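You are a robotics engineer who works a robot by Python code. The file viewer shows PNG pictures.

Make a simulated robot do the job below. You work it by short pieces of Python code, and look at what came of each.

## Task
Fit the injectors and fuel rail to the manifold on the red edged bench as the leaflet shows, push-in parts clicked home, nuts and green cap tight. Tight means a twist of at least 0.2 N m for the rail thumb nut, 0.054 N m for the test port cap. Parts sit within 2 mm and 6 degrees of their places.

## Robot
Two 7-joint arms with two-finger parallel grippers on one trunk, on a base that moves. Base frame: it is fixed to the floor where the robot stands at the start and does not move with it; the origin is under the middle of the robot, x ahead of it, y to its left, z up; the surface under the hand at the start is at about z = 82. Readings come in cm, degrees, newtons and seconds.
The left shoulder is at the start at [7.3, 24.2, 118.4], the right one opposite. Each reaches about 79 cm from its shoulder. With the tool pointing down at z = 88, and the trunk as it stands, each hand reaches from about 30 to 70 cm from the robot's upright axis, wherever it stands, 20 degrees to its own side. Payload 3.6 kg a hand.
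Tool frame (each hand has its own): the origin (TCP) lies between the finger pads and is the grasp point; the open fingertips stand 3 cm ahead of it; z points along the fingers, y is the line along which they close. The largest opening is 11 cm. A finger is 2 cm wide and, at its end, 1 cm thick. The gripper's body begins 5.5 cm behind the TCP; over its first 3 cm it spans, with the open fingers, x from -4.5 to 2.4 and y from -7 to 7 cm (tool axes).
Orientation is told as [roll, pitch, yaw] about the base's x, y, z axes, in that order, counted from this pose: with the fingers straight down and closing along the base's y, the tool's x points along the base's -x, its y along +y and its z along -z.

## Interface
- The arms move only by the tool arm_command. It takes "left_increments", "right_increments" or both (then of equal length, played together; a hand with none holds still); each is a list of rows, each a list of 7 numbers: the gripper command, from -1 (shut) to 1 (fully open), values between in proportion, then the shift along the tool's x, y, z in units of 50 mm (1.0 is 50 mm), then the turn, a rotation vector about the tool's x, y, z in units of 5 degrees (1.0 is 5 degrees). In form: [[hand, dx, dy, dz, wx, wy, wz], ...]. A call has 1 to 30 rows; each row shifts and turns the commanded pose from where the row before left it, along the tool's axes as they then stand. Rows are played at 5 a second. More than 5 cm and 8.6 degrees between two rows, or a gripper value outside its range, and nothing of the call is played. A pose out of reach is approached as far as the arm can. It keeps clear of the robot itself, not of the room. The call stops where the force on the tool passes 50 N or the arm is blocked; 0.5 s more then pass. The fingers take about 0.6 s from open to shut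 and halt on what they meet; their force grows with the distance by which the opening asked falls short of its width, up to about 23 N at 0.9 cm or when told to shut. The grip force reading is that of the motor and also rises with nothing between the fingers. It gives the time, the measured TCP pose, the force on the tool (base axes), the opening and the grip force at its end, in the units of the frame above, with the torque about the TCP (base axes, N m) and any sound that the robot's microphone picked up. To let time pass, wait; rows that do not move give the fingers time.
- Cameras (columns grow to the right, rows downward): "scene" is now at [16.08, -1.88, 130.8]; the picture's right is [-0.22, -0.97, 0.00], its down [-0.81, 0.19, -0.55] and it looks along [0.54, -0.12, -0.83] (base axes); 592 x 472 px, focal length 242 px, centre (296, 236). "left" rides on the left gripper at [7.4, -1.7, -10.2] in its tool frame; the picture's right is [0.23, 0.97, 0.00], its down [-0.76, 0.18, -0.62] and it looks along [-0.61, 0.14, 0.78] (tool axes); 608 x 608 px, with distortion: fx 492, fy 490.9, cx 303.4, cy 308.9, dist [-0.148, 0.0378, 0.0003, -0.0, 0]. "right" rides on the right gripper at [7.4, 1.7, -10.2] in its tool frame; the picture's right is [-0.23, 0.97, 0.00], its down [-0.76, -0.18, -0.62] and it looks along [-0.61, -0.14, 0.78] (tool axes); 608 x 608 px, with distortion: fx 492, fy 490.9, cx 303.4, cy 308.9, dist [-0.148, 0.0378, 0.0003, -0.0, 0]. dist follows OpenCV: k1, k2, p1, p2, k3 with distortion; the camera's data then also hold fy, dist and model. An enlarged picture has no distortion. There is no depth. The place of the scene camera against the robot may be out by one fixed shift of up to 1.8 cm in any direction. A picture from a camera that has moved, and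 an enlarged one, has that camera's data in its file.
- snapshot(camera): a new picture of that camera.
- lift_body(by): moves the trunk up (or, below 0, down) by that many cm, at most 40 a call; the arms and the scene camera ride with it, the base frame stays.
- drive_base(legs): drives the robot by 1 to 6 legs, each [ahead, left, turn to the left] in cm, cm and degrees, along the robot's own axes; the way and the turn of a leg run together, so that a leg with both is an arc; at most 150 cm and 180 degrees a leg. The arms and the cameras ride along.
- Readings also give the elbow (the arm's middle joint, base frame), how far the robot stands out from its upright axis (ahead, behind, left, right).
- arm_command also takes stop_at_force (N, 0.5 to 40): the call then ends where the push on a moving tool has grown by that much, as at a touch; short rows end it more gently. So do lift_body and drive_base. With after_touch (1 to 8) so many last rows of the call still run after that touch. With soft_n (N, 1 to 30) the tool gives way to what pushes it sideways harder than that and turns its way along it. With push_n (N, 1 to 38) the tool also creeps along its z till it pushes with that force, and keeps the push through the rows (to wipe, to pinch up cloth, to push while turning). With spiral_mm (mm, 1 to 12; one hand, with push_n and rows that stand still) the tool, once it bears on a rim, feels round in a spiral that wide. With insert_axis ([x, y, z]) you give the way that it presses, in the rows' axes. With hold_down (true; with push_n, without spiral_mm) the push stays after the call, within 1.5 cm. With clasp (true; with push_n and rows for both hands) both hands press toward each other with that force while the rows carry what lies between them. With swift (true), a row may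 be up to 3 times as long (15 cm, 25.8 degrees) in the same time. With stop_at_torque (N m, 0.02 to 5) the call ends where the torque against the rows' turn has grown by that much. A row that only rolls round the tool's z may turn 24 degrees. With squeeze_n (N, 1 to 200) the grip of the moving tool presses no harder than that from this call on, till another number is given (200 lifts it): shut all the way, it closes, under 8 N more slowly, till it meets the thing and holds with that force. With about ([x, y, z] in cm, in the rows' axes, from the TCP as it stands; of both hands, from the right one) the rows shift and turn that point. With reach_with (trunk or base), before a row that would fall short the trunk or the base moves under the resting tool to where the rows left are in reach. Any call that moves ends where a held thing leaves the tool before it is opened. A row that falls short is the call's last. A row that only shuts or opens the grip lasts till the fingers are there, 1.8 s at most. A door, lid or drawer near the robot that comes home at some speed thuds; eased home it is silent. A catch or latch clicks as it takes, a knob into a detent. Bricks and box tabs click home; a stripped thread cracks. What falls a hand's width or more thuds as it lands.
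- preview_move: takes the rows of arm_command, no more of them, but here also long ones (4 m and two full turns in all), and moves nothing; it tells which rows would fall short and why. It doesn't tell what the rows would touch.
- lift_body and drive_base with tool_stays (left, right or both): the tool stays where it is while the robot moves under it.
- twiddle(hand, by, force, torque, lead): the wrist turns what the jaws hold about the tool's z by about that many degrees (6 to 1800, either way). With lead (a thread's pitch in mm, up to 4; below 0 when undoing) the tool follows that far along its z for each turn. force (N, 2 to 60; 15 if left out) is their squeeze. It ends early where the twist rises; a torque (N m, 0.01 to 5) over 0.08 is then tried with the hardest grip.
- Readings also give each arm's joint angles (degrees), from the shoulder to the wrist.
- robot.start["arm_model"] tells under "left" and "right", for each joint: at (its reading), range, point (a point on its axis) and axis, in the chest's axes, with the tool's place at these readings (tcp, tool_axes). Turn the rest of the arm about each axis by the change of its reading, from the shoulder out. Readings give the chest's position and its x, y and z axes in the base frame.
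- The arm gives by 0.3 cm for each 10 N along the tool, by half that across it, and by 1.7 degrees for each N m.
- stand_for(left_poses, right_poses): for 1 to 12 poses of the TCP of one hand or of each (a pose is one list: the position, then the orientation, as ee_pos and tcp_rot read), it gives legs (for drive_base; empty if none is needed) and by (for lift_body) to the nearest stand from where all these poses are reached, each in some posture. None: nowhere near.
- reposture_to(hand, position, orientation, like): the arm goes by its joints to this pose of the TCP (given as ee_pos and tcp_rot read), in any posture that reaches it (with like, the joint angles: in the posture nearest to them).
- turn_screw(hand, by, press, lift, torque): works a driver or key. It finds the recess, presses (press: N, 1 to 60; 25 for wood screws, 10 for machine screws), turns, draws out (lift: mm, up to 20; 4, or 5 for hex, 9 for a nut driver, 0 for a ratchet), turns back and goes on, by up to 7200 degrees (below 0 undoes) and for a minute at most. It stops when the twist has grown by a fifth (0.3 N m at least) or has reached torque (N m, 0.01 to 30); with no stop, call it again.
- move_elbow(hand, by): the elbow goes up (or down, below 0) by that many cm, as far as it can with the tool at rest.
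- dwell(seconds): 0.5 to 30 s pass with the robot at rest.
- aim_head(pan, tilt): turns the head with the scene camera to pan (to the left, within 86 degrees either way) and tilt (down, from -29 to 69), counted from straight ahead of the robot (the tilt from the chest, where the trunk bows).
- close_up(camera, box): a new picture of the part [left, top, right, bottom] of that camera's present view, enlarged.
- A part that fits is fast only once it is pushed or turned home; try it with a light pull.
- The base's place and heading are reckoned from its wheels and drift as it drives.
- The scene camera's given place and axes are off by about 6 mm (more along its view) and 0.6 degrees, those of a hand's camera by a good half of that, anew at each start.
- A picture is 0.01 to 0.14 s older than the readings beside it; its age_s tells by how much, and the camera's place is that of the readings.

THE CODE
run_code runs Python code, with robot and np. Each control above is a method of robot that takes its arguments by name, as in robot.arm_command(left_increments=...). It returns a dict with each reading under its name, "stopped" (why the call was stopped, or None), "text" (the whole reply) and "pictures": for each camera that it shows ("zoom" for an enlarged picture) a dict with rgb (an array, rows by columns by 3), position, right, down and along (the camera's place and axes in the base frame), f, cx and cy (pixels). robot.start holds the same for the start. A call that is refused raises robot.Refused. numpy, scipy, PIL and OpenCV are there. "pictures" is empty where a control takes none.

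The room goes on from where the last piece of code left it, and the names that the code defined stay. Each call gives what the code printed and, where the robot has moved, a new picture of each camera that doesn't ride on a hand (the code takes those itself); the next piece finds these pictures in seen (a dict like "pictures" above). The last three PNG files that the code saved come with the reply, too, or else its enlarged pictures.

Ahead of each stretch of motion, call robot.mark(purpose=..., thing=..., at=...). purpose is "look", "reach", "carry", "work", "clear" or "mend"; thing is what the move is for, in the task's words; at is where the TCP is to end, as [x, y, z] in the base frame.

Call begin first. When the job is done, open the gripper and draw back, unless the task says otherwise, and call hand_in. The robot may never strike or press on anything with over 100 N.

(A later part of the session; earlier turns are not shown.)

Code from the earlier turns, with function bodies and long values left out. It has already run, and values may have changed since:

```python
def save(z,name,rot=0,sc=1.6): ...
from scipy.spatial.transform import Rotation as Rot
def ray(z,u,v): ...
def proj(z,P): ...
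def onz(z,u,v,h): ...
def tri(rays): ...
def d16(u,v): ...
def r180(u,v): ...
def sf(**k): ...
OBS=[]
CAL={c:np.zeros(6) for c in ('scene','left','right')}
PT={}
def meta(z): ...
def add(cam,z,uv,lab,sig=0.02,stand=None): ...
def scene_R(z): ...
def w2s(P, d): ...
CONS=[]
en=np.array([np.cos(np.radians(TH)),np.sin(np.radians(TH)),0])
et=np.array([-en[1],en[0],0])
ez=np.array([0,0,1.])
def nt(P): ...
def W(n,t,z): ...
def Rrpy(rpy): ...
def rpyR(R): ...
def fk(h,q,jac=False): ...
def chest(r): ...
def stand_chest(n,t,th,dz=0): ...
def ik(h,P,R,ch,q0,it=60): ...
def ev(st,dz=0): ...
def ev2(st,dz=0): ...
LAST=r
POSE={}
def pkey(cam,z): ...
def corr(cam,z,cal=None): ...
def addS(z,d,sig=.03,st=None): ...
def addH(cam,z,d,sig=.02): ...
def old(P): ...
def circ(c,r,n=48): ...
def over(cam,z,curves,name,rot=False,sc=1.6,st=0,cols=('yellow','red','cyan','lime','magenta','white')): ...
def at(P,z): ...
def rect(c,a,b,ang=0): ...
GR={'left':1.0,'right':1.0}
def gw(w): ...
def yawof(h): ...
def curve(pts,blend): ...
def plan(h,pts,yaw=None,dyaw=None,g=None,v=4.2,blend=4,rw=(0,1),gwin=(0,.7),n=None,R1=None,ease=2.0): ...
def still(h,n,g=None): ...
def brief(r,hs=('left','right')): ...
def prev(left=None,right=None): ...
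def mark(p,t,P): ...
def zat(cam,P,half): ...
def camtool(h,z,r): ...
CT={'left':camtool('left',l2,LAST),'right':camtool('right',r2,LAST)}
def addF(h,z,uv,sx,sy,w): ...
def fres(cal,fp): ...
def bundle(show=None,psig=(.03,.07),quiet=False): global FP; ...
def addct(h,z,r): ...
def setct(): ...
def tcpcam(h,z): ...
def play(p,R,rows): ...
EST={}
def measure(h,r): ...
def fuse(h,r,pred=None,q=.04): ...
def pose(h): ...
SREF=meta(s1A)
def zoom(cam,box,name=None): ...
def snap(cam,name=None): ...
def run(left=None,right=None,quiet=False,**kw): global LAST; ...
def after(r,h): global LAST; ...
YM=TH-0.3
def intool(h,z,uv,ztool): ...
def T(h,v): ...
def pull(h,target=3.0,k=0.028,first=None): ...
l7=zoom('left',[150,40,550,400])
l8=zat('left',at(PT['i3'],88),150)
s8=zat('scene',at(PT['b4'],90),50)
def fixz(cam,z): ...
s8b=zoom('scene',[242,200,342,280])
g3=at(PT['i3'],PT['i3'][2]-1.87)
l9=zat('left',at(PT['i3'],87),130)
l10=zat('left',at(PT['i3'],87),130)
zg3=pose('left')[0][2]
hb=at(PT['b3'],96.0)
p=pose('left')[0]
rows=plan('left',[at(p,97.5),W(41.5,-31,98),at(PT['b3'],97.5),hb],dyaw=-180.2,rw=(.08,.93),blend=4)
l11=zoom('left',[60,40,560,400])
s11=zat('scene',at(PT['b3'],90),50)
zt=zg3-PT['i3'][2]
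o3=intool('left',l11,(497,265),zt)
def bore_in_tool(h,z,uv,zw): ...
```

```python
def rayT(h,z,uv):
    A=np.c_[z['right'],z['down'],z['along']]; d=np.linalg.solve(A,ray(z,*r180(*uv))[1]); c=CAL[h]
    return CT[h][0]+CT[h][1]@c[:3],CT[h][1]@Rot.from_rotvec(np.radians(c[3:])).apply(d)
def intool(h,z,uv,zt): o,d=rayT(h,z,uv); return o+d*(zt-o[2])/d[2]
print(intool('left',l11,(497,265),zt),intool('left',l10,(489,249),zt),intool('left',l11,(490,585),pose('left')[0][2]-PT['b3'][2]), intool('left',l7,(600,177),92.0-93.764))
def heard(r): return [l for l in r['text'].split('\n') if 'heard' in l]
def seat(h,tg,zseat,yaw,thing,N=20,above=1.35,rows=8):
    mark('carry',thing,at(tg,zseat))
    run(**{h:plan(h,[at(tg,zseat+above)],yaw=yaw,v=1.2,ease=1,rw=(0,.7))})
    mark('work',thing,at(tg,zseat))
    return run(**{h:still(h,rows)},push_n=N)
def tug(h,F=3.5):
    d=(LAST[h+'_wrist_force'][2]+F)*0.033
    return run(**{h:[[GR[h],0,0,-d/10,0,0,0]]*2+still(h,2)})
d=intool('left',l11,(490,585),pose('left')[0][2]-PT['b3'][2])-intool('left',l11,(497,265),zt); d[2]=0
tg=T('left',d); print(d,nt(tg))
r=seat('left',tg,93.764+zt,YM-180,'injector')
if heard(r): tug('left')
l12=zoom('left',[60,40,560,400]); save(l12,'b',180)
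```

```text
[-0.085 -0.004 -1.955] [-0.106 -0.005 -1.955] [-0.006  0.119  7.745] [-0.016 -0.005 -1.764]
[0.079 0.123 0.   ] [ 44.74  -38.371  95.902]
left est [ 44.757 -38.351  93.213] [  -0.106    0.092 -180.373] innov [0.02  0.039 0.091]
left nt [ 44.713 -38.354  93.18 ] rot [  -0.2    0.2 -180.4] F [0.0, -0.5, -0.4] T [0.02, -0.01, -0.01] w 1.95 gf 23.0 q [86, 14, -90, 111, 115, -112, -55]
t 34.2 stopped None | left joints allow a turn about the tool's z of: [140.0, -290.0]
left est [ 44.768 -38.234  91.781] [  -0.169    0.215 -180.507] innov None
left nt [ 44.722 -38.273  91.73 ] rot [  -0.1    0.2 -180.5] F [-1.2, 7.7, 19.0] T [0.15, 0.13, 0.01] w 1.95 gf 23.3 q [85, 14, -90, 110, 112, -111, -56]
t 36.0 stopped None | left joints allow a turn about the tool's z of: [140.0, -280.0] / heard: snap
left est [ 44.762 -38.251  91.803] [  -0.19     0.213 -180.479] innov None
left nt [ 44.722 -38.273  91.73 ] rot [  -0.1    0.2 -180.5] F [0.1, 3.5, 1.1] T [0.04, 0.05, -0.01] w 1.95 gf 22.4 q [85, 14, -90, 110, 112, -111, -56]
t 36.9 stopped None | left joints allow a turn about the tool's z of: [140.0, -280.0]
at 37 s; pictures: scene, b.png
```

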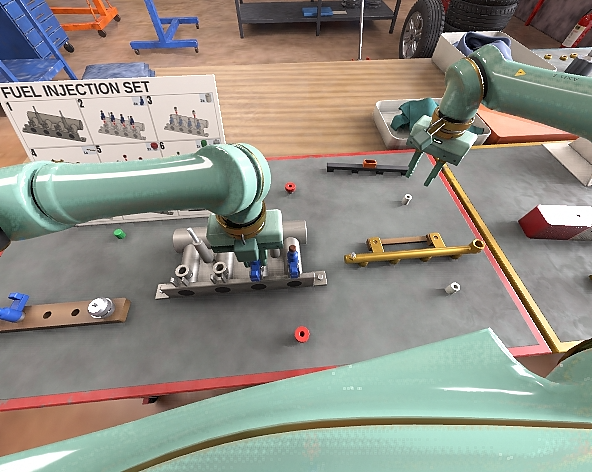

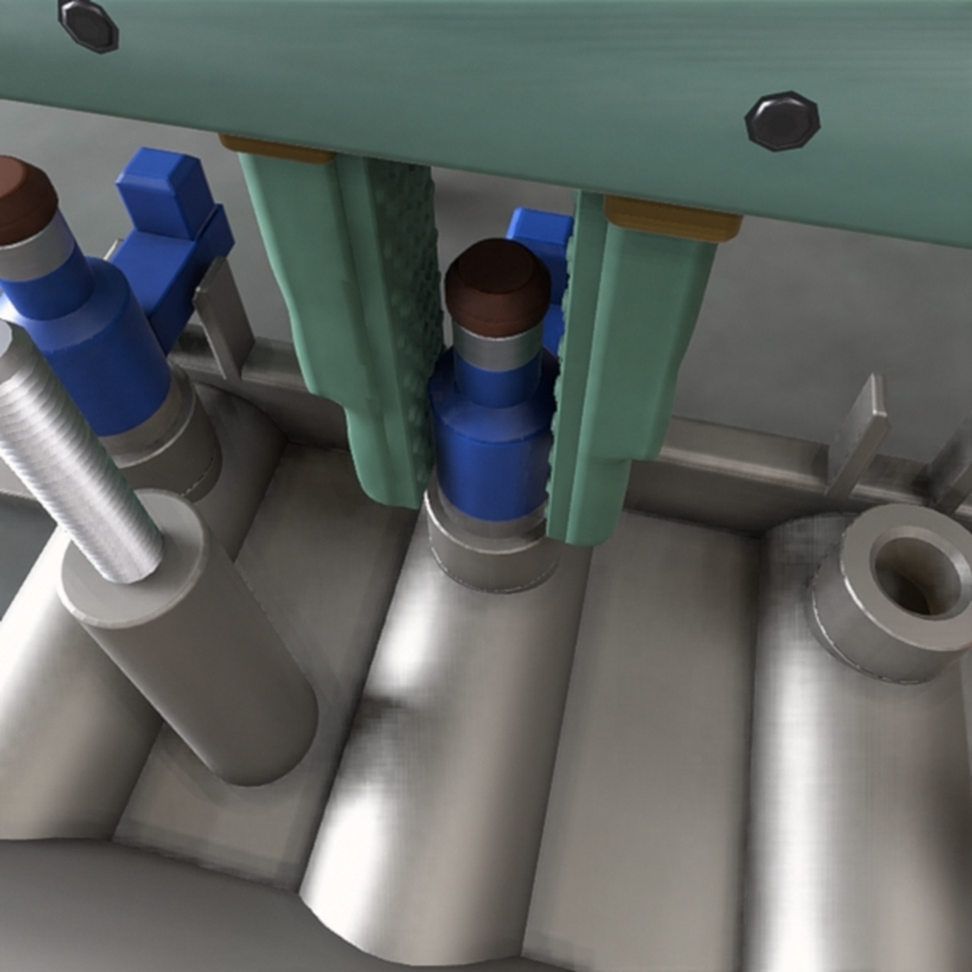

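```python
def tug(h,F=3.5,k=.04):
    d=(LAST[h+'_wrist_force'][2]+F)*k
    return run(**{h:[[GR[h],0,0,-d/10,0,0,0]]*2+still(h,2)})
z0=pose('left')[0][2]; tug('left',k=.035)
if abs(pose('left')[0][2]-z0)<.15 and LAST['left_wrist_force'][2]<-1.5:
    mark('clear','injector',at(PT['b3'],97))
    run(still('left',1,gw(3.4)),quiet=True); fuse('left',LAST)
    h2=at(PT['i2'],93.8); mark('reach','injector',h2)
    rows=plan('left',[at(pose('left')[0],99.5),at(PT['i2'],99)-2*et,h2],yaw=YM-180,blend=4); prev(rows)
    run(rows)
    l13=zoom('left',[100,60,500,360]); save(l13,'a',180)
    s13=zat('scene',at(PT['b3'],90),50); save(s13,'c')
```

```text
left est [ 44.757 -38.257  91.858] [  -0.177    0.203 -180.485] innov [-0.005 -0.01  -0.16 ]
left nt [ 44.722 -38.273  91.73 ] rot [  -0.1    0.2 -180.5] F [-0.5, 1.9, -2.8] T [0.04, -0.01, -0.03] w 1.95 gf 22.9 q [85, 14, -90, 110, 112, -111, -56]
t 37.8 stopped None | left joints allow a turn about the tool's z of: [140.0, -280.0]
16 rows: every row is in reach
left est [39.45   7.386 93.956] [   0.056   -0.101 -179.94 ] innov [-0.317 -0.217  0.156]
left nt [39.466  7.414 93.88 ] rot [   0.1   -0.1 -179.9] F [-0.7, 0.0, -0.4] T [0.01, -0.02, 0.0] w 3.41 gf 0.0 q [75, 88, -76, 113, 116, -98, -133]
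t 42.5 stopped None | left joints allow a turn about the tool's z of: [40.0, -300.0]
at 42 s; pictures: scene, a.png, c.png
```

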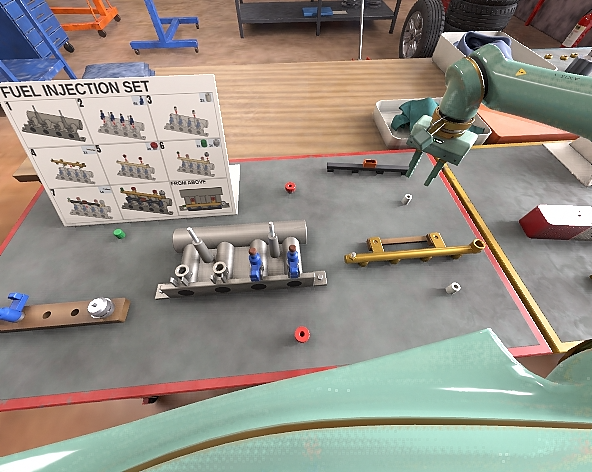

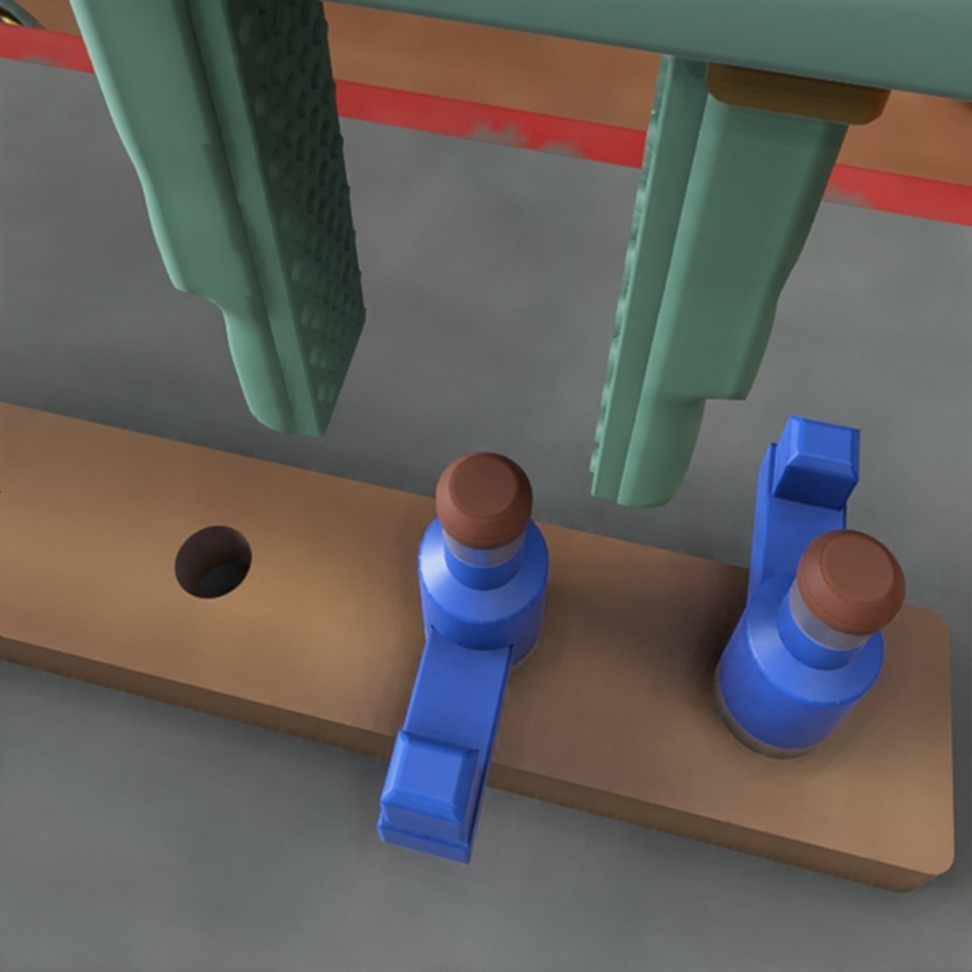

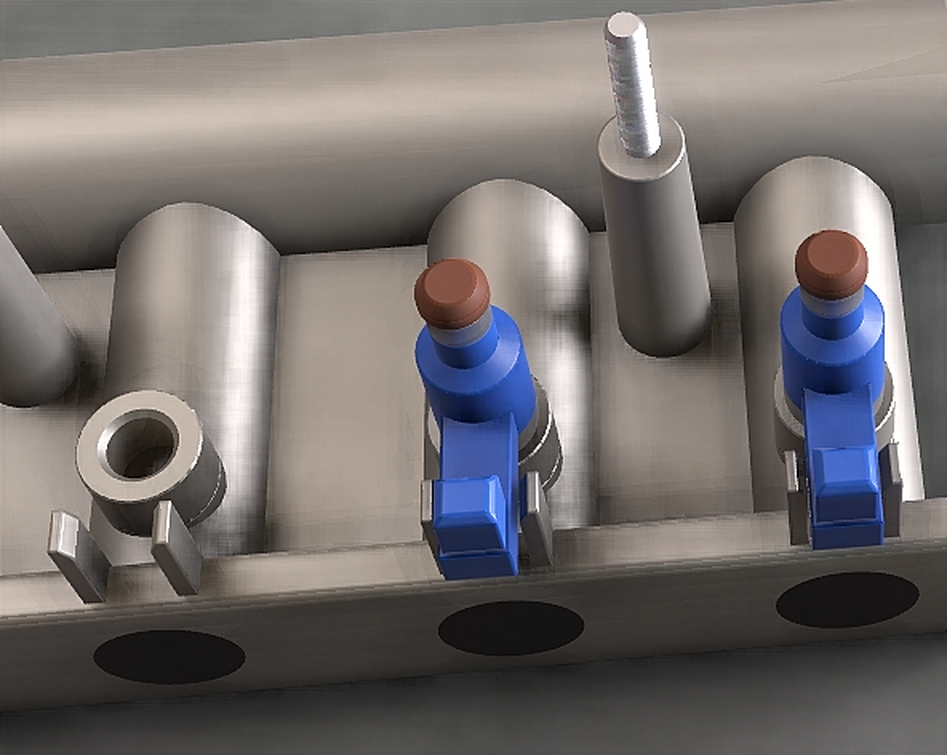

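```python
addH('left',l13,dict(i2=(483,484),i1=(857,566),c2=(428,777),c1=(823,444)))
addS(s13,dict(j3=(450,283),k3=(465,499),j4=(831,254),b2=(139,446),s2=(623,23),k4=(845,467)))
addH('left',l12,dict(j3=(497,266),k4=(155,168),b2=(921,578)))
PT['j3']=at(PT['b3'],93.76); PT['k3']=PT['j3']-3.25*en-2.4*ez
CONS.append(lambda P:list((P['j3']-P['b3'])[:2]/.03)+[(P['j3']-P['j4'])[2]/.03,(P['k3']-P['k4'])[2]/.03])
bundle(['b1','b2','j3','j4','k3','k4','i1','i2','c2','c1'],psig=(.045,.08))
def rel(h,z,uv,zw):  # target in the working frame, as seen from the present hand pose
    return T(h,intool(h,z,uv,pose(h)[0][2]-zw))
g2=rel('left',l13,(483,484),PT['i2'][2])-1.87*ez; print(nt(g2))
mark('reach','injector',g2)
run(plan('left',[at(g2,92),g2],yaw=YM-180,g=gw(3.1),v=2.2,rw=(0,.4),blend=1))
l14=zat('left',at(PT['i2'],87),130); save(l14,'a',180)
```

```text
chi2 250.5 dof 267 drift [-0.17   0.533  0.249] finger [0.967 0.09  2.979] fres 1.4
scene [ 1.125  0.76  -1.049 -0.324  0.087 -0.087] [0.051 0.077 0.086 0.08  0.064 0.059]
left [-0.048 -0.212  0.204  0.043 -0.149 -0.136] [0.019 0.058 0.076 0.078 0.064 0.055]
right [ 0.178 -0.118 -0.553 -0.154 -0.115  0.102] [0.028 0.059 0.078 0.086 0.083 0.064]
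b1 [ 44.718 -23.933  88.136] [0.023 0.022 0.095] n 4 maxres 0.048
b2 [ 44.68  -31.128  88.137] [0.021 0.019 0.095] n 7 maxres 0.054
c1 [36.578 12.795 86.959] [0.041 0.038 0.099] n 2 maxres 0.056
c2 [43.154  7.606 86.959] [0.031 0.033 0.098] n 4 maxres 0.043
i1 [39.796 12.791 89.323] [0.037 0.036 0.097] n 2 maxres 0.001
i2 [39.809  7.567 89.331] [0.03  0.031 0.096] n 4 maxres 0.037
j3 [ 44.636 -38.349  93.761] [0.028 0.025 0.096] n 2 maxres 0.007
j4 [ 44.591 -45.515  93.754] [0.025 0.023 0.095] n 5 maxres 0.022
k3 [ 41.368 -38.277  91.255] [0.044 0.04  0.1  ] n 1 maxres 0.0
k4 [ 41.358 -45.496  91.255] [0.025 0.024 0.096] n 6 maxres 0.042
OUT c4 scene 0.127
[39.78   7.616 87.46 ]
left est [39.883  7.509 87.438] [   0.074   -0.03  -180.423] innov [ 0.19  -0.124 -0.033]
left nt [39.968  7.368 87.52 ] rot [   0.1    0.  -180.5] F [-0.8, 0.5, 1.0] T [0.01, -0.01, 0.01] w 3.11 gf 0.0 q [68, 85, -80, 108, 106, -85, -138]
t 44.0 stopped None | left joints allow a turn about the tool's z of: [30.0, -310.0]
at 44 s; pictures: scene, a.png
```

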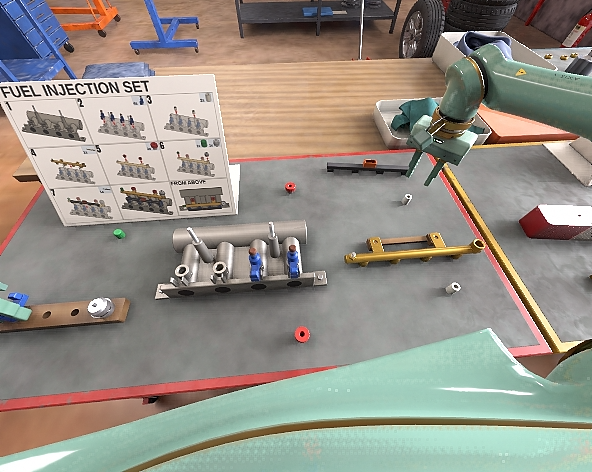

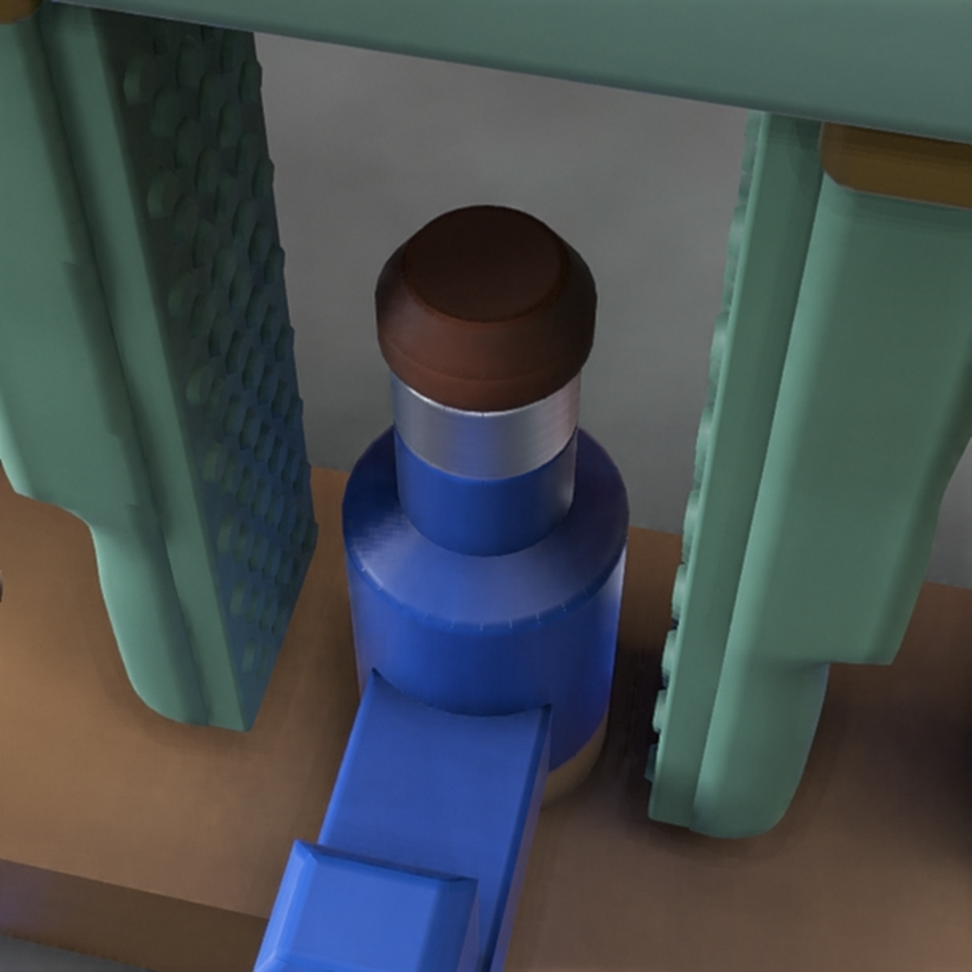

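```python
addH('left',l14,dict(i2=(485,263)))
run(still('left',1,-1),quiet=True); print(LAST['left_grip_width'],LAST['left_wrist_force'])
zg2=pose('left')[0][2]
hb=at(PT['b2'],95.5); mark('carry','injector',hb)
p=pose('left')[0]
run(plan('left',[p+2.5*ez],v=1.5,ease=.6),quiet=True)
rows=plan('left',[at(p,97.5),W(41.5,-24,98),at(PT['b2'],97.5),hb],dyaw=179.9,rw=(.1,.93),blend=4)
prev(rows); run(rows)
l15=zoom('left',[60,40,560,400]); save(l15,'b',180)
s15=zat('scene',at(PT['b2'],90),50); save(s15,'c')
```

```text
1.97 [0.1, 1.5, 0.1]
26 rows: every row is in reach
left est [ 44.651 -31.076  95.396] [ 0.062 -0.071 -0.463] innov [-0.067  0.074 -0.173]
left nt [ 44.705 -30.987  95.31 ] rot [ 0.1 -0.1 -0.4] F [0.4, 0.2, -1.5] T [-0.05, -0.01, 0.03] w 1.97 gf 22.8 q [100, 27, -100, 119, 117, -98, 114]
t 51.1 stopped None | left joints allow a turn about the tool's z of: [320.0, -100.0]
at 51 s; pictures: scene, b.png, c.png
```

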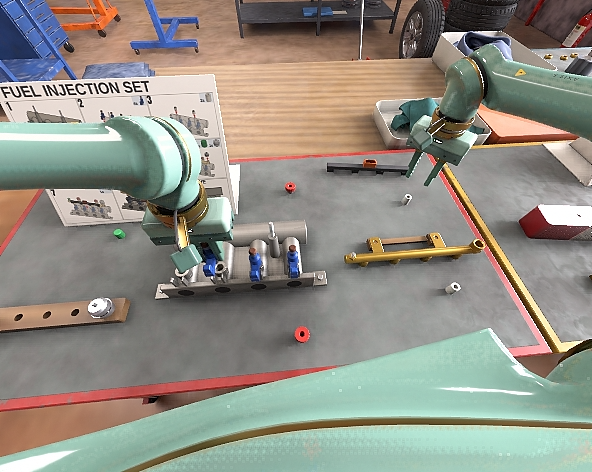

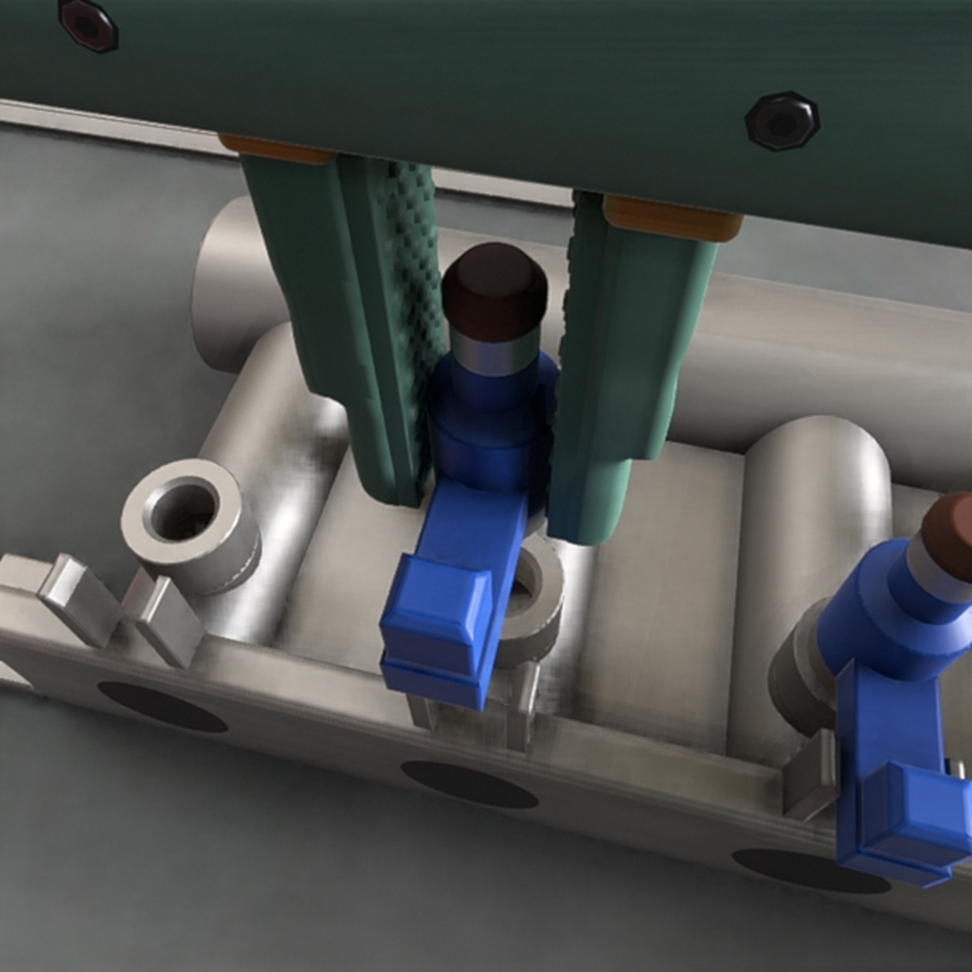

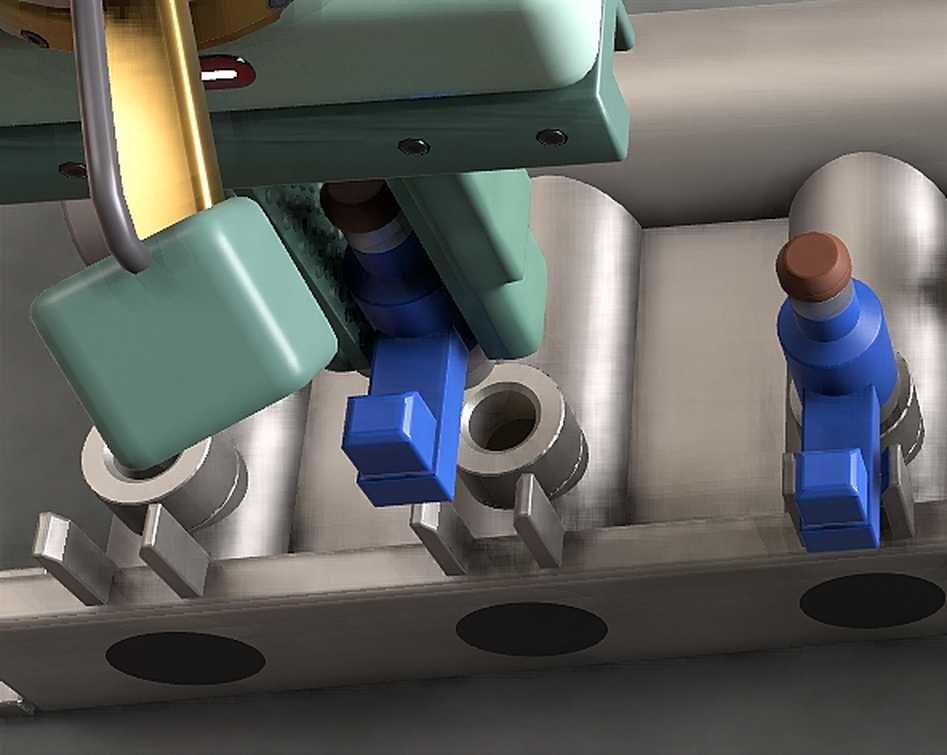

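```python
addH('left',l15,dict(b1=(181,510),k3=(932,801)))
addS(s15,dict(b2=(501,418),j3=(812,256),k3=(826,471)))
bundle(['b1','b2'],psig=(.045,.08),quiet=True)
def truepose(h,z):
    c=corr(h,z); A=np.c_[c['right'],c['down'],c['along']]; At=CT[h][1]@Rot.from_rotvec(np.radians(CAL[h][3:])).as_matrix()
    R=A@At.T; return c['position']-R@(CT[h][0]+CT[h][1]@CAL[h][:3]),R
def aim(h,z,P,held):
    p,R=truepose(h,z); d=R.T@(P-p)-held; print('target in tool',R.T@(P-p),'held',held,'truepose',nt(p)); d[2]=0
    return T(h,d)
zt=zg2-PT['i2'][2]; held=intool('left',l15,(495,270),zt); hc=intool('left',l15,(436,598),zt+2.45); print(hc,np.degrees(np.arctan2(*(hc-held)[[1,0]])))
tg=aim('left',l15,PT['b2'],held)
r=seat('left',tg,93.76+zt,YM,'injector')
if heard(r): tug('left')
l16=zoom('left',[60,40,560,400]); save(l16,'b',180)
```

```text
chi2 254.4 dof 279 drift [-0.171  0.538  0.248] finger [0.967 0.089 2.979] fres 1.5
b1 [ 44.717 -23.941  88.124] [0.022 0.021 0.094] n 5 maxres 0.049
b2 [ 44.681 -31.135  88.127] [0.02  0.019 0.094] n 8 maxres 0.054
OUT c4 scene 0.128
[ 3.321 -0.017  0.536] -0.6371918937198617
target in tool [-0.    -0.124  7.304] held [-0.032  0.02  -1.914] truepose [ 44.669 -31.026  95.431]
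left est [ 44.646 -31.226  93.239] [ 0.059 -0.057 -0.424] innov [ 0.047 -0.     0.071]
left nt [ 44.685 -31.249  93.28 ] rot [ 0.1 -0.1 -0.5] F [0.2, 0.9, 0.4] T [-0.01, 0.01, 0.0] w 1.97 gf 22.9 q [98, 27, -101, 118, 113, -96, 114]
t 52.0 stopped None | left joints allow a turn about the tool's z of: [310.0, -60.0]
left est [ 44.555 -31.061  91.82 ] [ 0.094 -0.13  -0.626] innov None
left nt [ 44.448 -31.122  91.79 ] rot [ 0.1 -0.1 -0.7] F [-3.0, 2.7, 17.4] T [-0.02, 0.14, 0.01] w 1.97 gf 23.1 q [96, 27, -102, 118, 110, -96, 113]
t 53.8 stopped None | left joints allow a turn about the tool's z of: [310.0, -60.0] / heard: snap
left est [ 44.556 -31.074  91.816] [ 0.106 -0.106 -0.599] innov None
left nt [ 44.448 -31.122  91.79 ] rot [ 0.1 -0.1 -0.6] F [-1.5, 2.1, -4.3] T [-0.03, -0.02, -0.03] w 1.97 gf 23.4 q [96, 26, -102, 118, 110, -96, 113]
t 54.7 stopped None | left joints allow a turn about the tool's z of: [310.0, -60.0]
at 55 s; pictures: scene, b.png
```

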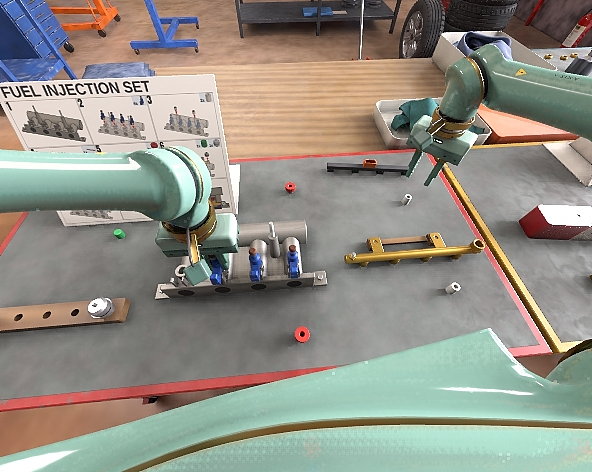

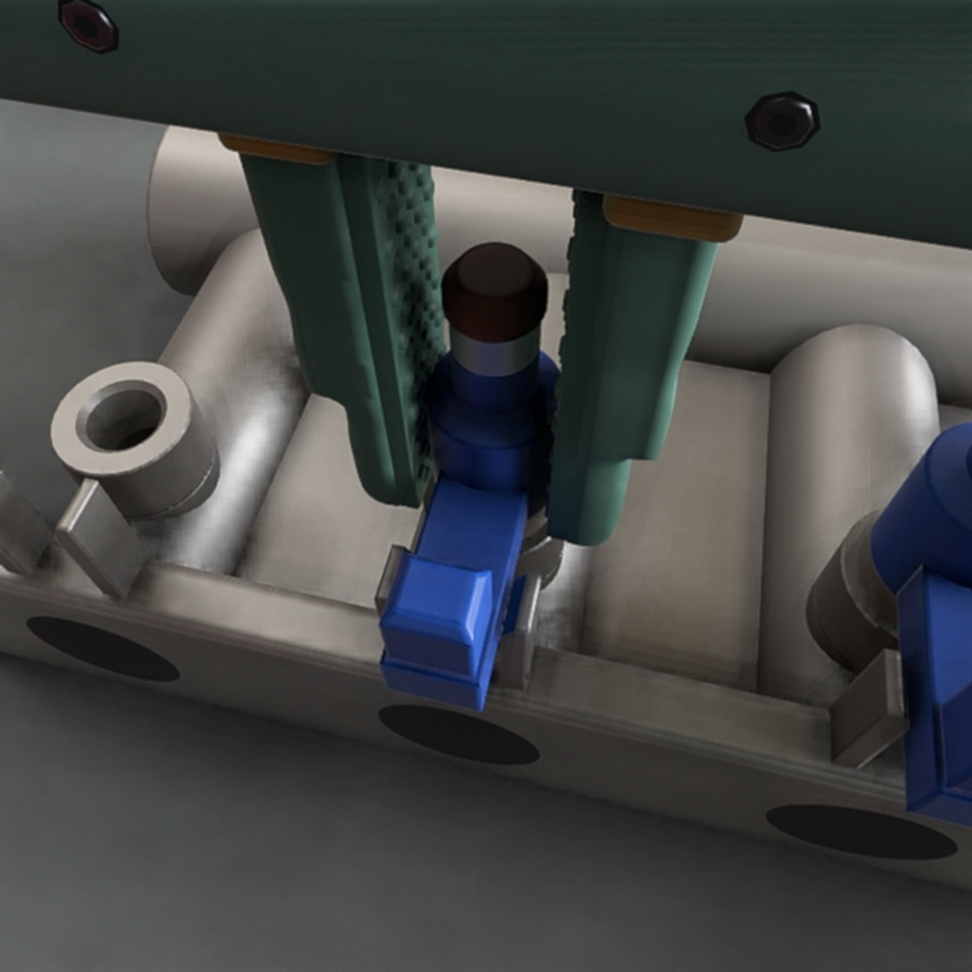

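```python
addH('left',l16,dict(b1=(122,418),j2=(495,270),k2=(436,598)))
PT['j2']=at(PT['b2'],93.76); PT['k2']=PT['j2']-3.25*en-2.4*ez
CONS.append(lambda P:list((P['j2']-P['b2'])[:2]/.03)+[(P['j2']-P['j4'])[2]/.03,(P['k2']-P['k4'])[2]/.03])
mark('clear','injector',at(PT['b2'],97))
run(still('left',1,gw(3.4)),quiet=True); fuse('left',LAST)
h1=at(PT['i1'],93.8); mark('reach','injector',h1)
rows=plan('left',[at(pose('left')[0],99.5),at(PT['i1'],99)-2*et,h1],yaw=YM,blend=4)
run(rows)
l17=zoom('left',[100,60,500,360]); save(l17,'a',180)
s17=zat('scene',at(PT['b2'],90),50); save(s17,'c')
```

```text
left est [39.512 12.589 94.064] [ 0.046 -0.186 -0.064] innov [-0.235 -0.262  0.264]
left nt [39.565 12.609 94.04 ] rot [ 0.  -0.2  0. ] F [-0.1, 0.4, 0.7] T [0.01, 0.01, 0.03] w 3.37 gf 0.1 q [96, 90, -97, 104, 117, -97, 36]
t 59.6 stopped None | left joints allow a turn about the tool's z of: [200.0, -130.0]
at 60 s; pictures: scene, a.png, c.png
```

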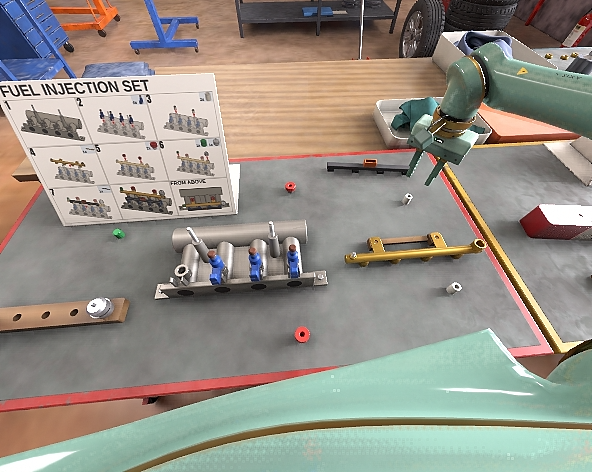

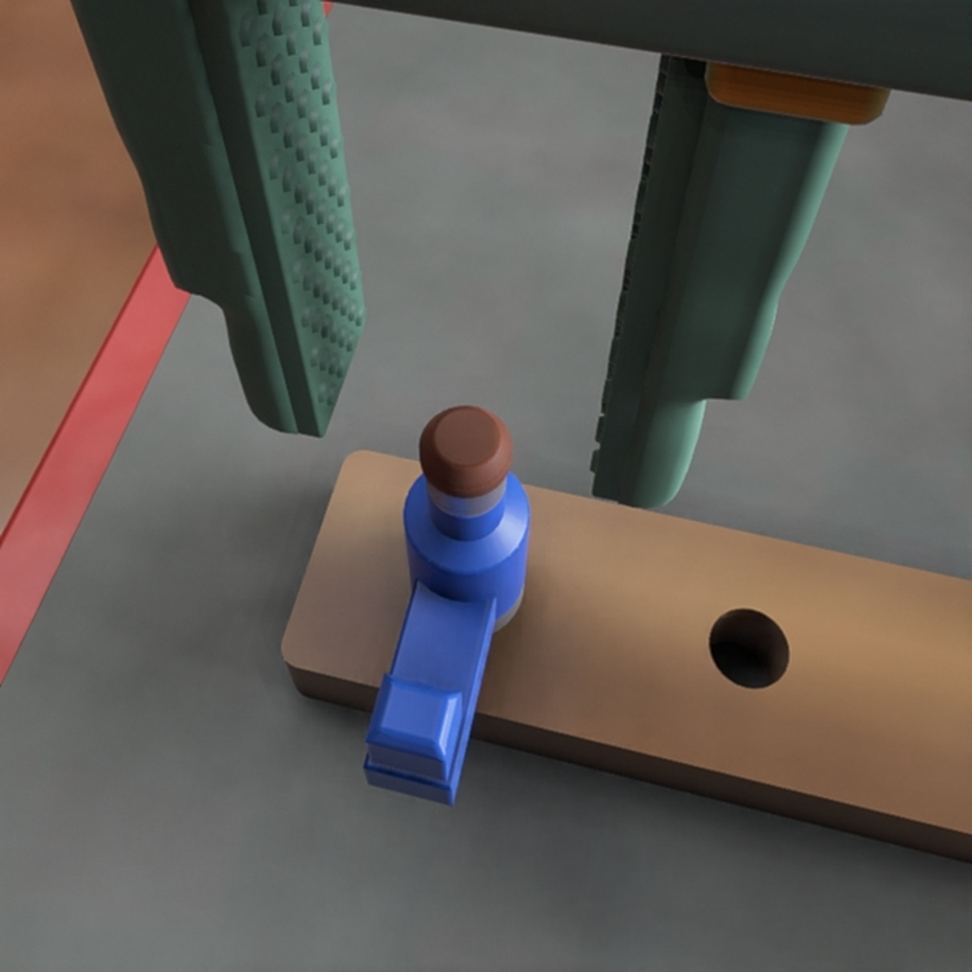

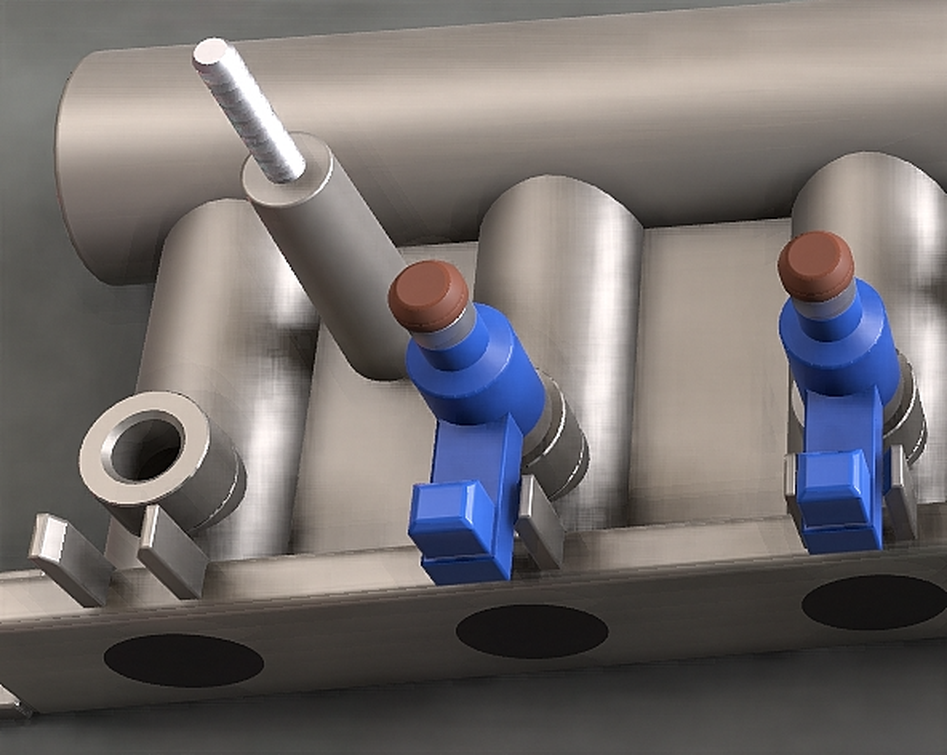

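```python
addH('left',l17,dict(i1=(465,437),c1=(416,714)))
addS(s17,dict(j2=(424,285),k2=(442,502),j3=(815,254),k3=(828,472),b1=(145,447),s1=(210,50),p1=(287,170)))
g1=rel('left',l17,(465,437),PT['i1'][2])-1.87*ez; print(nt(g1))
mark('reach','injector',g1)
run(plan('left',[at(g1,92),g1],yaw=YM,g=gw(3.1),v=2.2,rw=(0,.4),blend=1))
l18=zat('left',at(PT['i1'],87),130); save(l18,'a',180)
run(still('left',1,-1),quiet=True); print(LAST['left_grip_width'],LAST['left_wrist_force'])
zg1=pose('left')[0][2]
assert 1.8<LAST['left_grip_width']<2.15
hb=at(PT['b1'],95.5); mark('carry','injector',hb)
p=pose('left')[0]
rows=plan('left',[at(p,97.5),at(PT['b1'],97.5),hb],yaw=YM,blend=4,ease=3)
run(rows)
l19=zoom('left',[60,40,560,400]); save(l19,'b',180)
s19=zat('scene',at(PT['b1'],90),50); save(s19,'c')
```

```text
[39.926 12.799 87.442]
left est [39.897 12.837 87.317] [-0.049  0.044 -0.2  ] innov [-0.056  0.046 -0.191]
left nt [39.927 12.842 87.22 ] rot [-0.1  0.1 -0.2] F [0.5, -0.1, 0.5] T [0.0, 0.03, 0.0] w 3.18 gf 0.0 q [88, 86, -101, 99, 110, -82, 30]
t 61.2 stopped None | left joints allow a turn about the tool's z of: [200.0, -140.0]
2.01 [0.8, -0.8, 0.9]
left est [ 44.731 -23.916  95.493] [-0.058  0.053 -0.201] innov [ 0.013  0.046 -0.011]
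left nt [ 44.83  -23.929  95.47 ] rot [-0.1  0.1 -0.2] F [-0.6, -0.2, -0.4] T [0.01, 0.01, 0.03] w 2.01 gf 23.3 q [102, 41, -101, 124, 117, -97, 105]
t 65.3 stopped None | left joints allow a turn about the tool's z of: [310.0, -90.0]
at 65 s; pictures: scene, a.png, b.png, c.png
```

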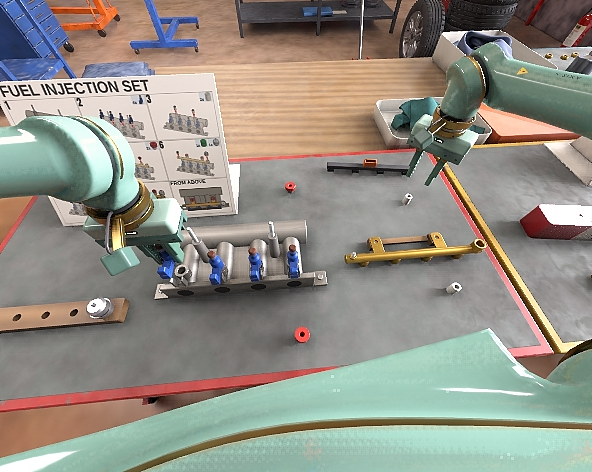

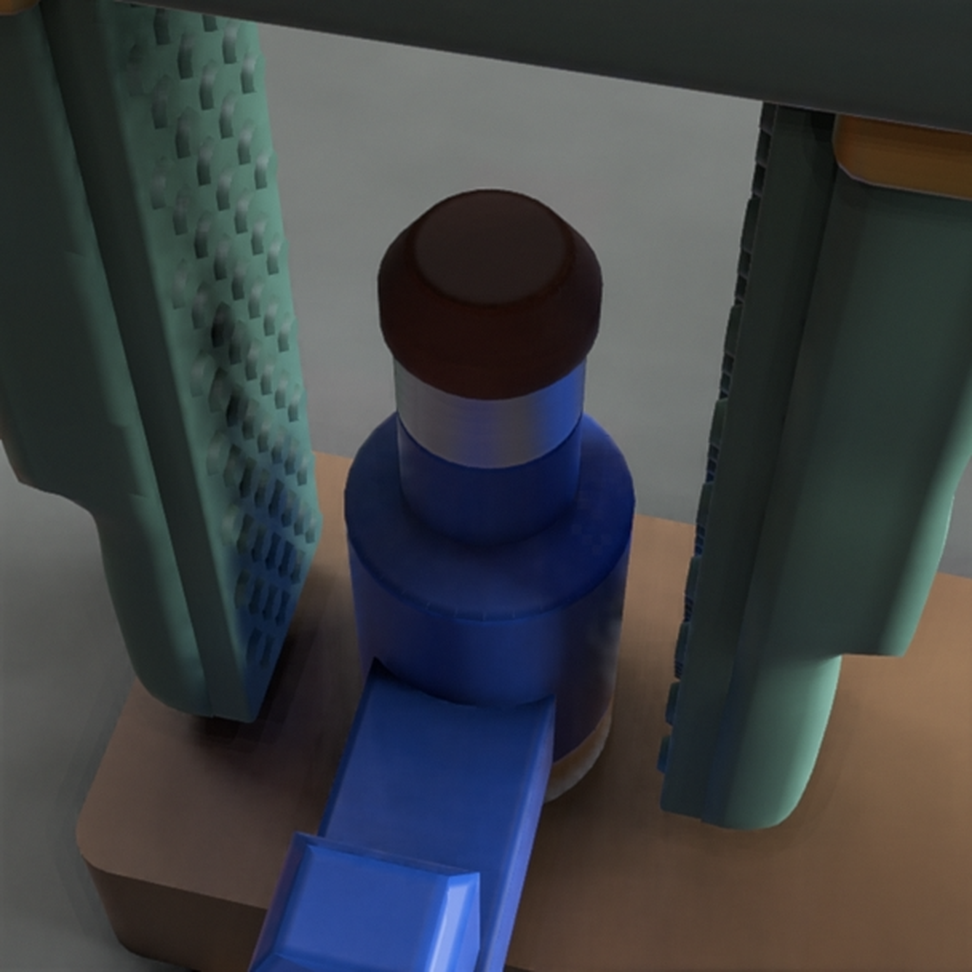

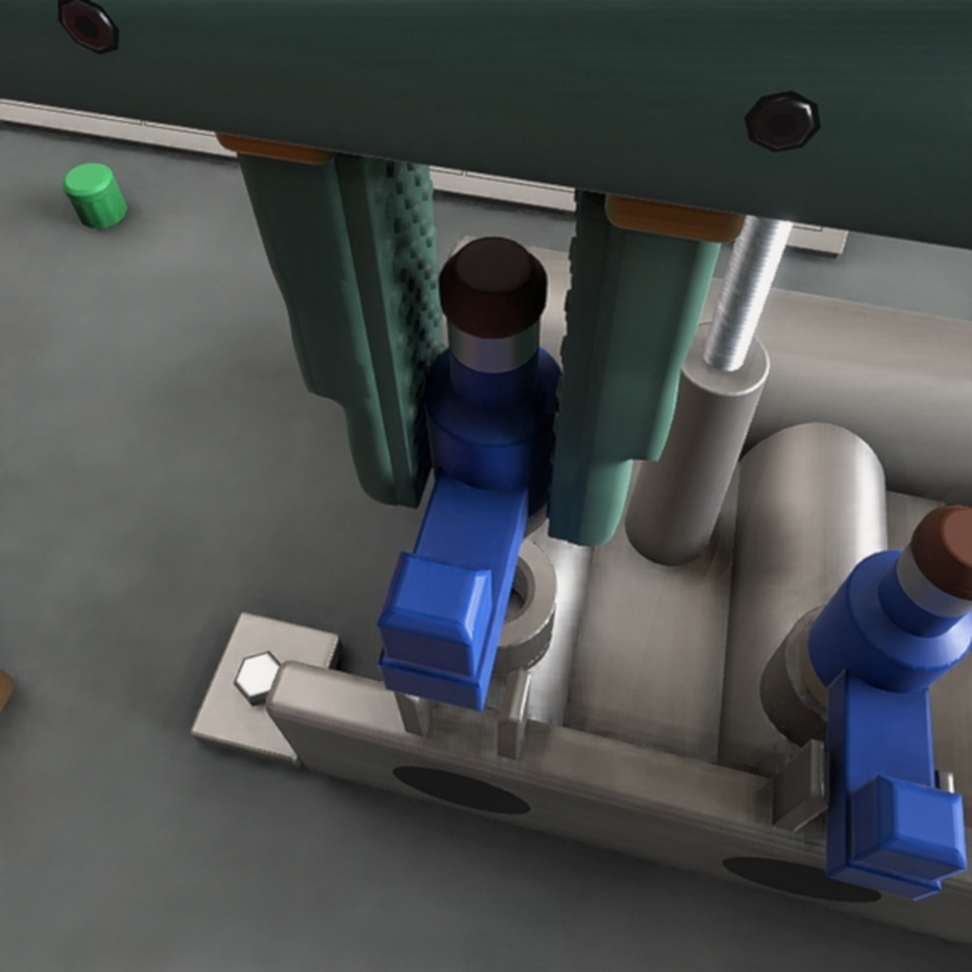

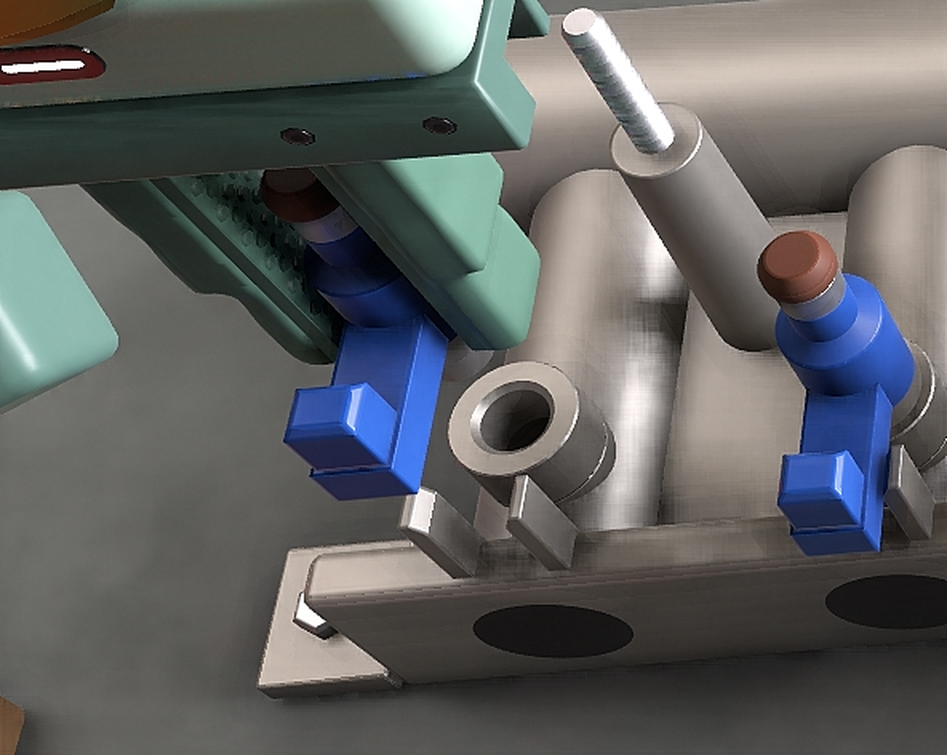

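```python
addH('left',l18,dict(i1=(490,248)))
addH('left',l19,dict(k2=(922,815),bolt1=(257,675),p1=(725,358),cap=(88,178)),.03)
addS(s19,dict(b1=(513,418),j2=(792,255),k2=(811,472),s1=(580,20),p1=(656,141)))
bundle(['b1','b2','j2','k2','s1','s2','cap'],psig=(.045,.08),quiet=True)
zt=zg1-PT['i1'][2]; held=intool('left',l19,(494,265),zt); hc=intool('left',l19,(436,596),zt+2.45); print(hc,np.degrees(np.arctan2(*(hc-held)[[1,0]])))
tg=aim('left',l19,PT['b1'],held)
r=seat('left',tg,93.76+zt,YM,'injector')
if heard(r): tug('left')
l20=zoom('left',[60,40,560,400]); save(l20,'b',180)
r20=zoom('right',[190,100,440,300]); save(r20,'c',180)
```

```text
chi2 297.1 dof 321 drift [-0.176  0.549  0.261] finger [0.966 0.087 2.978] fres 1.5
b1 [ 44.704 -23.935  88.108] [0.02  0.019 0.093] n 8 maxres 0.046
b2 [ 44.668 -31.128  88.111] [0.019 0.017 0.094] n 8 maxres 0.054
cap [58.623 -5.091 83.738] [0.033 0.03  0.102] n 5 maxres 0.081
j2 [ 44.678 -31.132  93.739] [0.027 0.024 0.096] n 3 maxres 0.037
k2 [ 41.39  -31.09   91.235] [0.026 0.024 0.097] n 4 maxres 0.043
s1 [ 48.689 -27.551  96.056] [0.022 0.019 0.094] n 6 maxres 0.033
s2 [ 48.621 -41.94   96.046] [0.022 0.02  0.093] n 7 maxres 0.041
OUT c4 scene 0.127
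[ 3.338 -0.032  0.419] -0.9289760591317627
target in tool [ 0.106 -0.03   7.428] held [-0.002  0.022 -2.031] truepose [ 44.805 -23.897  95.536]
left est [ 44.703 -23.989  92.994] [-0.013  0.083 -0.447] innov [ 0.137 -0.003 -0.141]
left nt [ 44.752 -24.044  92.87 ] rot [ 0.   0.1 -0.6] F [-0.7, 0.4, -0.1] T [-0.03, -0.01, -0.01] w 2.01 gf 23.5 q [98, 40, -102, 123, 112, -96, 104]
t 66.5 stopped None | left joints allow a turn about the tool's z of: [310.0, -70.0]
left est [ 44.684 -23.96   91.717] [ 0.095  0.086 -0.637] innov None
left nt [ 44.705 -23.982  91.71 ] rot [ 0.1  0.1 -0.7] F [-3.8, 2.1, 16.9] T [0.08, 0.11, 0.01] w 2.01 gf 23.5 q [97, 40, -103, 122, 110, -95, 104]
t 68.3 stopped None | left joints allow a turn about the tool's z of: [300.0, -70.0] / heard: snap
left est [ 44.679 -23.945  91.701] [ 0.073  0.104 -0.628] innov None
left nt [ 44.707 -23.972  91.71 ] rot [ 0.1  0.1 -0.7] F [-1.6, -1.0, -5.0] T [0.05, -0.01, -0.03] w 2.01 gf 23.1 q [97, 40, -103, 122, 110, -95, 104]
t 69.2 stopped None | left joints allow a turn about the tool's z of: [300.0, -70.0]
at 69 s; pictures: scene, b.png, c.png
```

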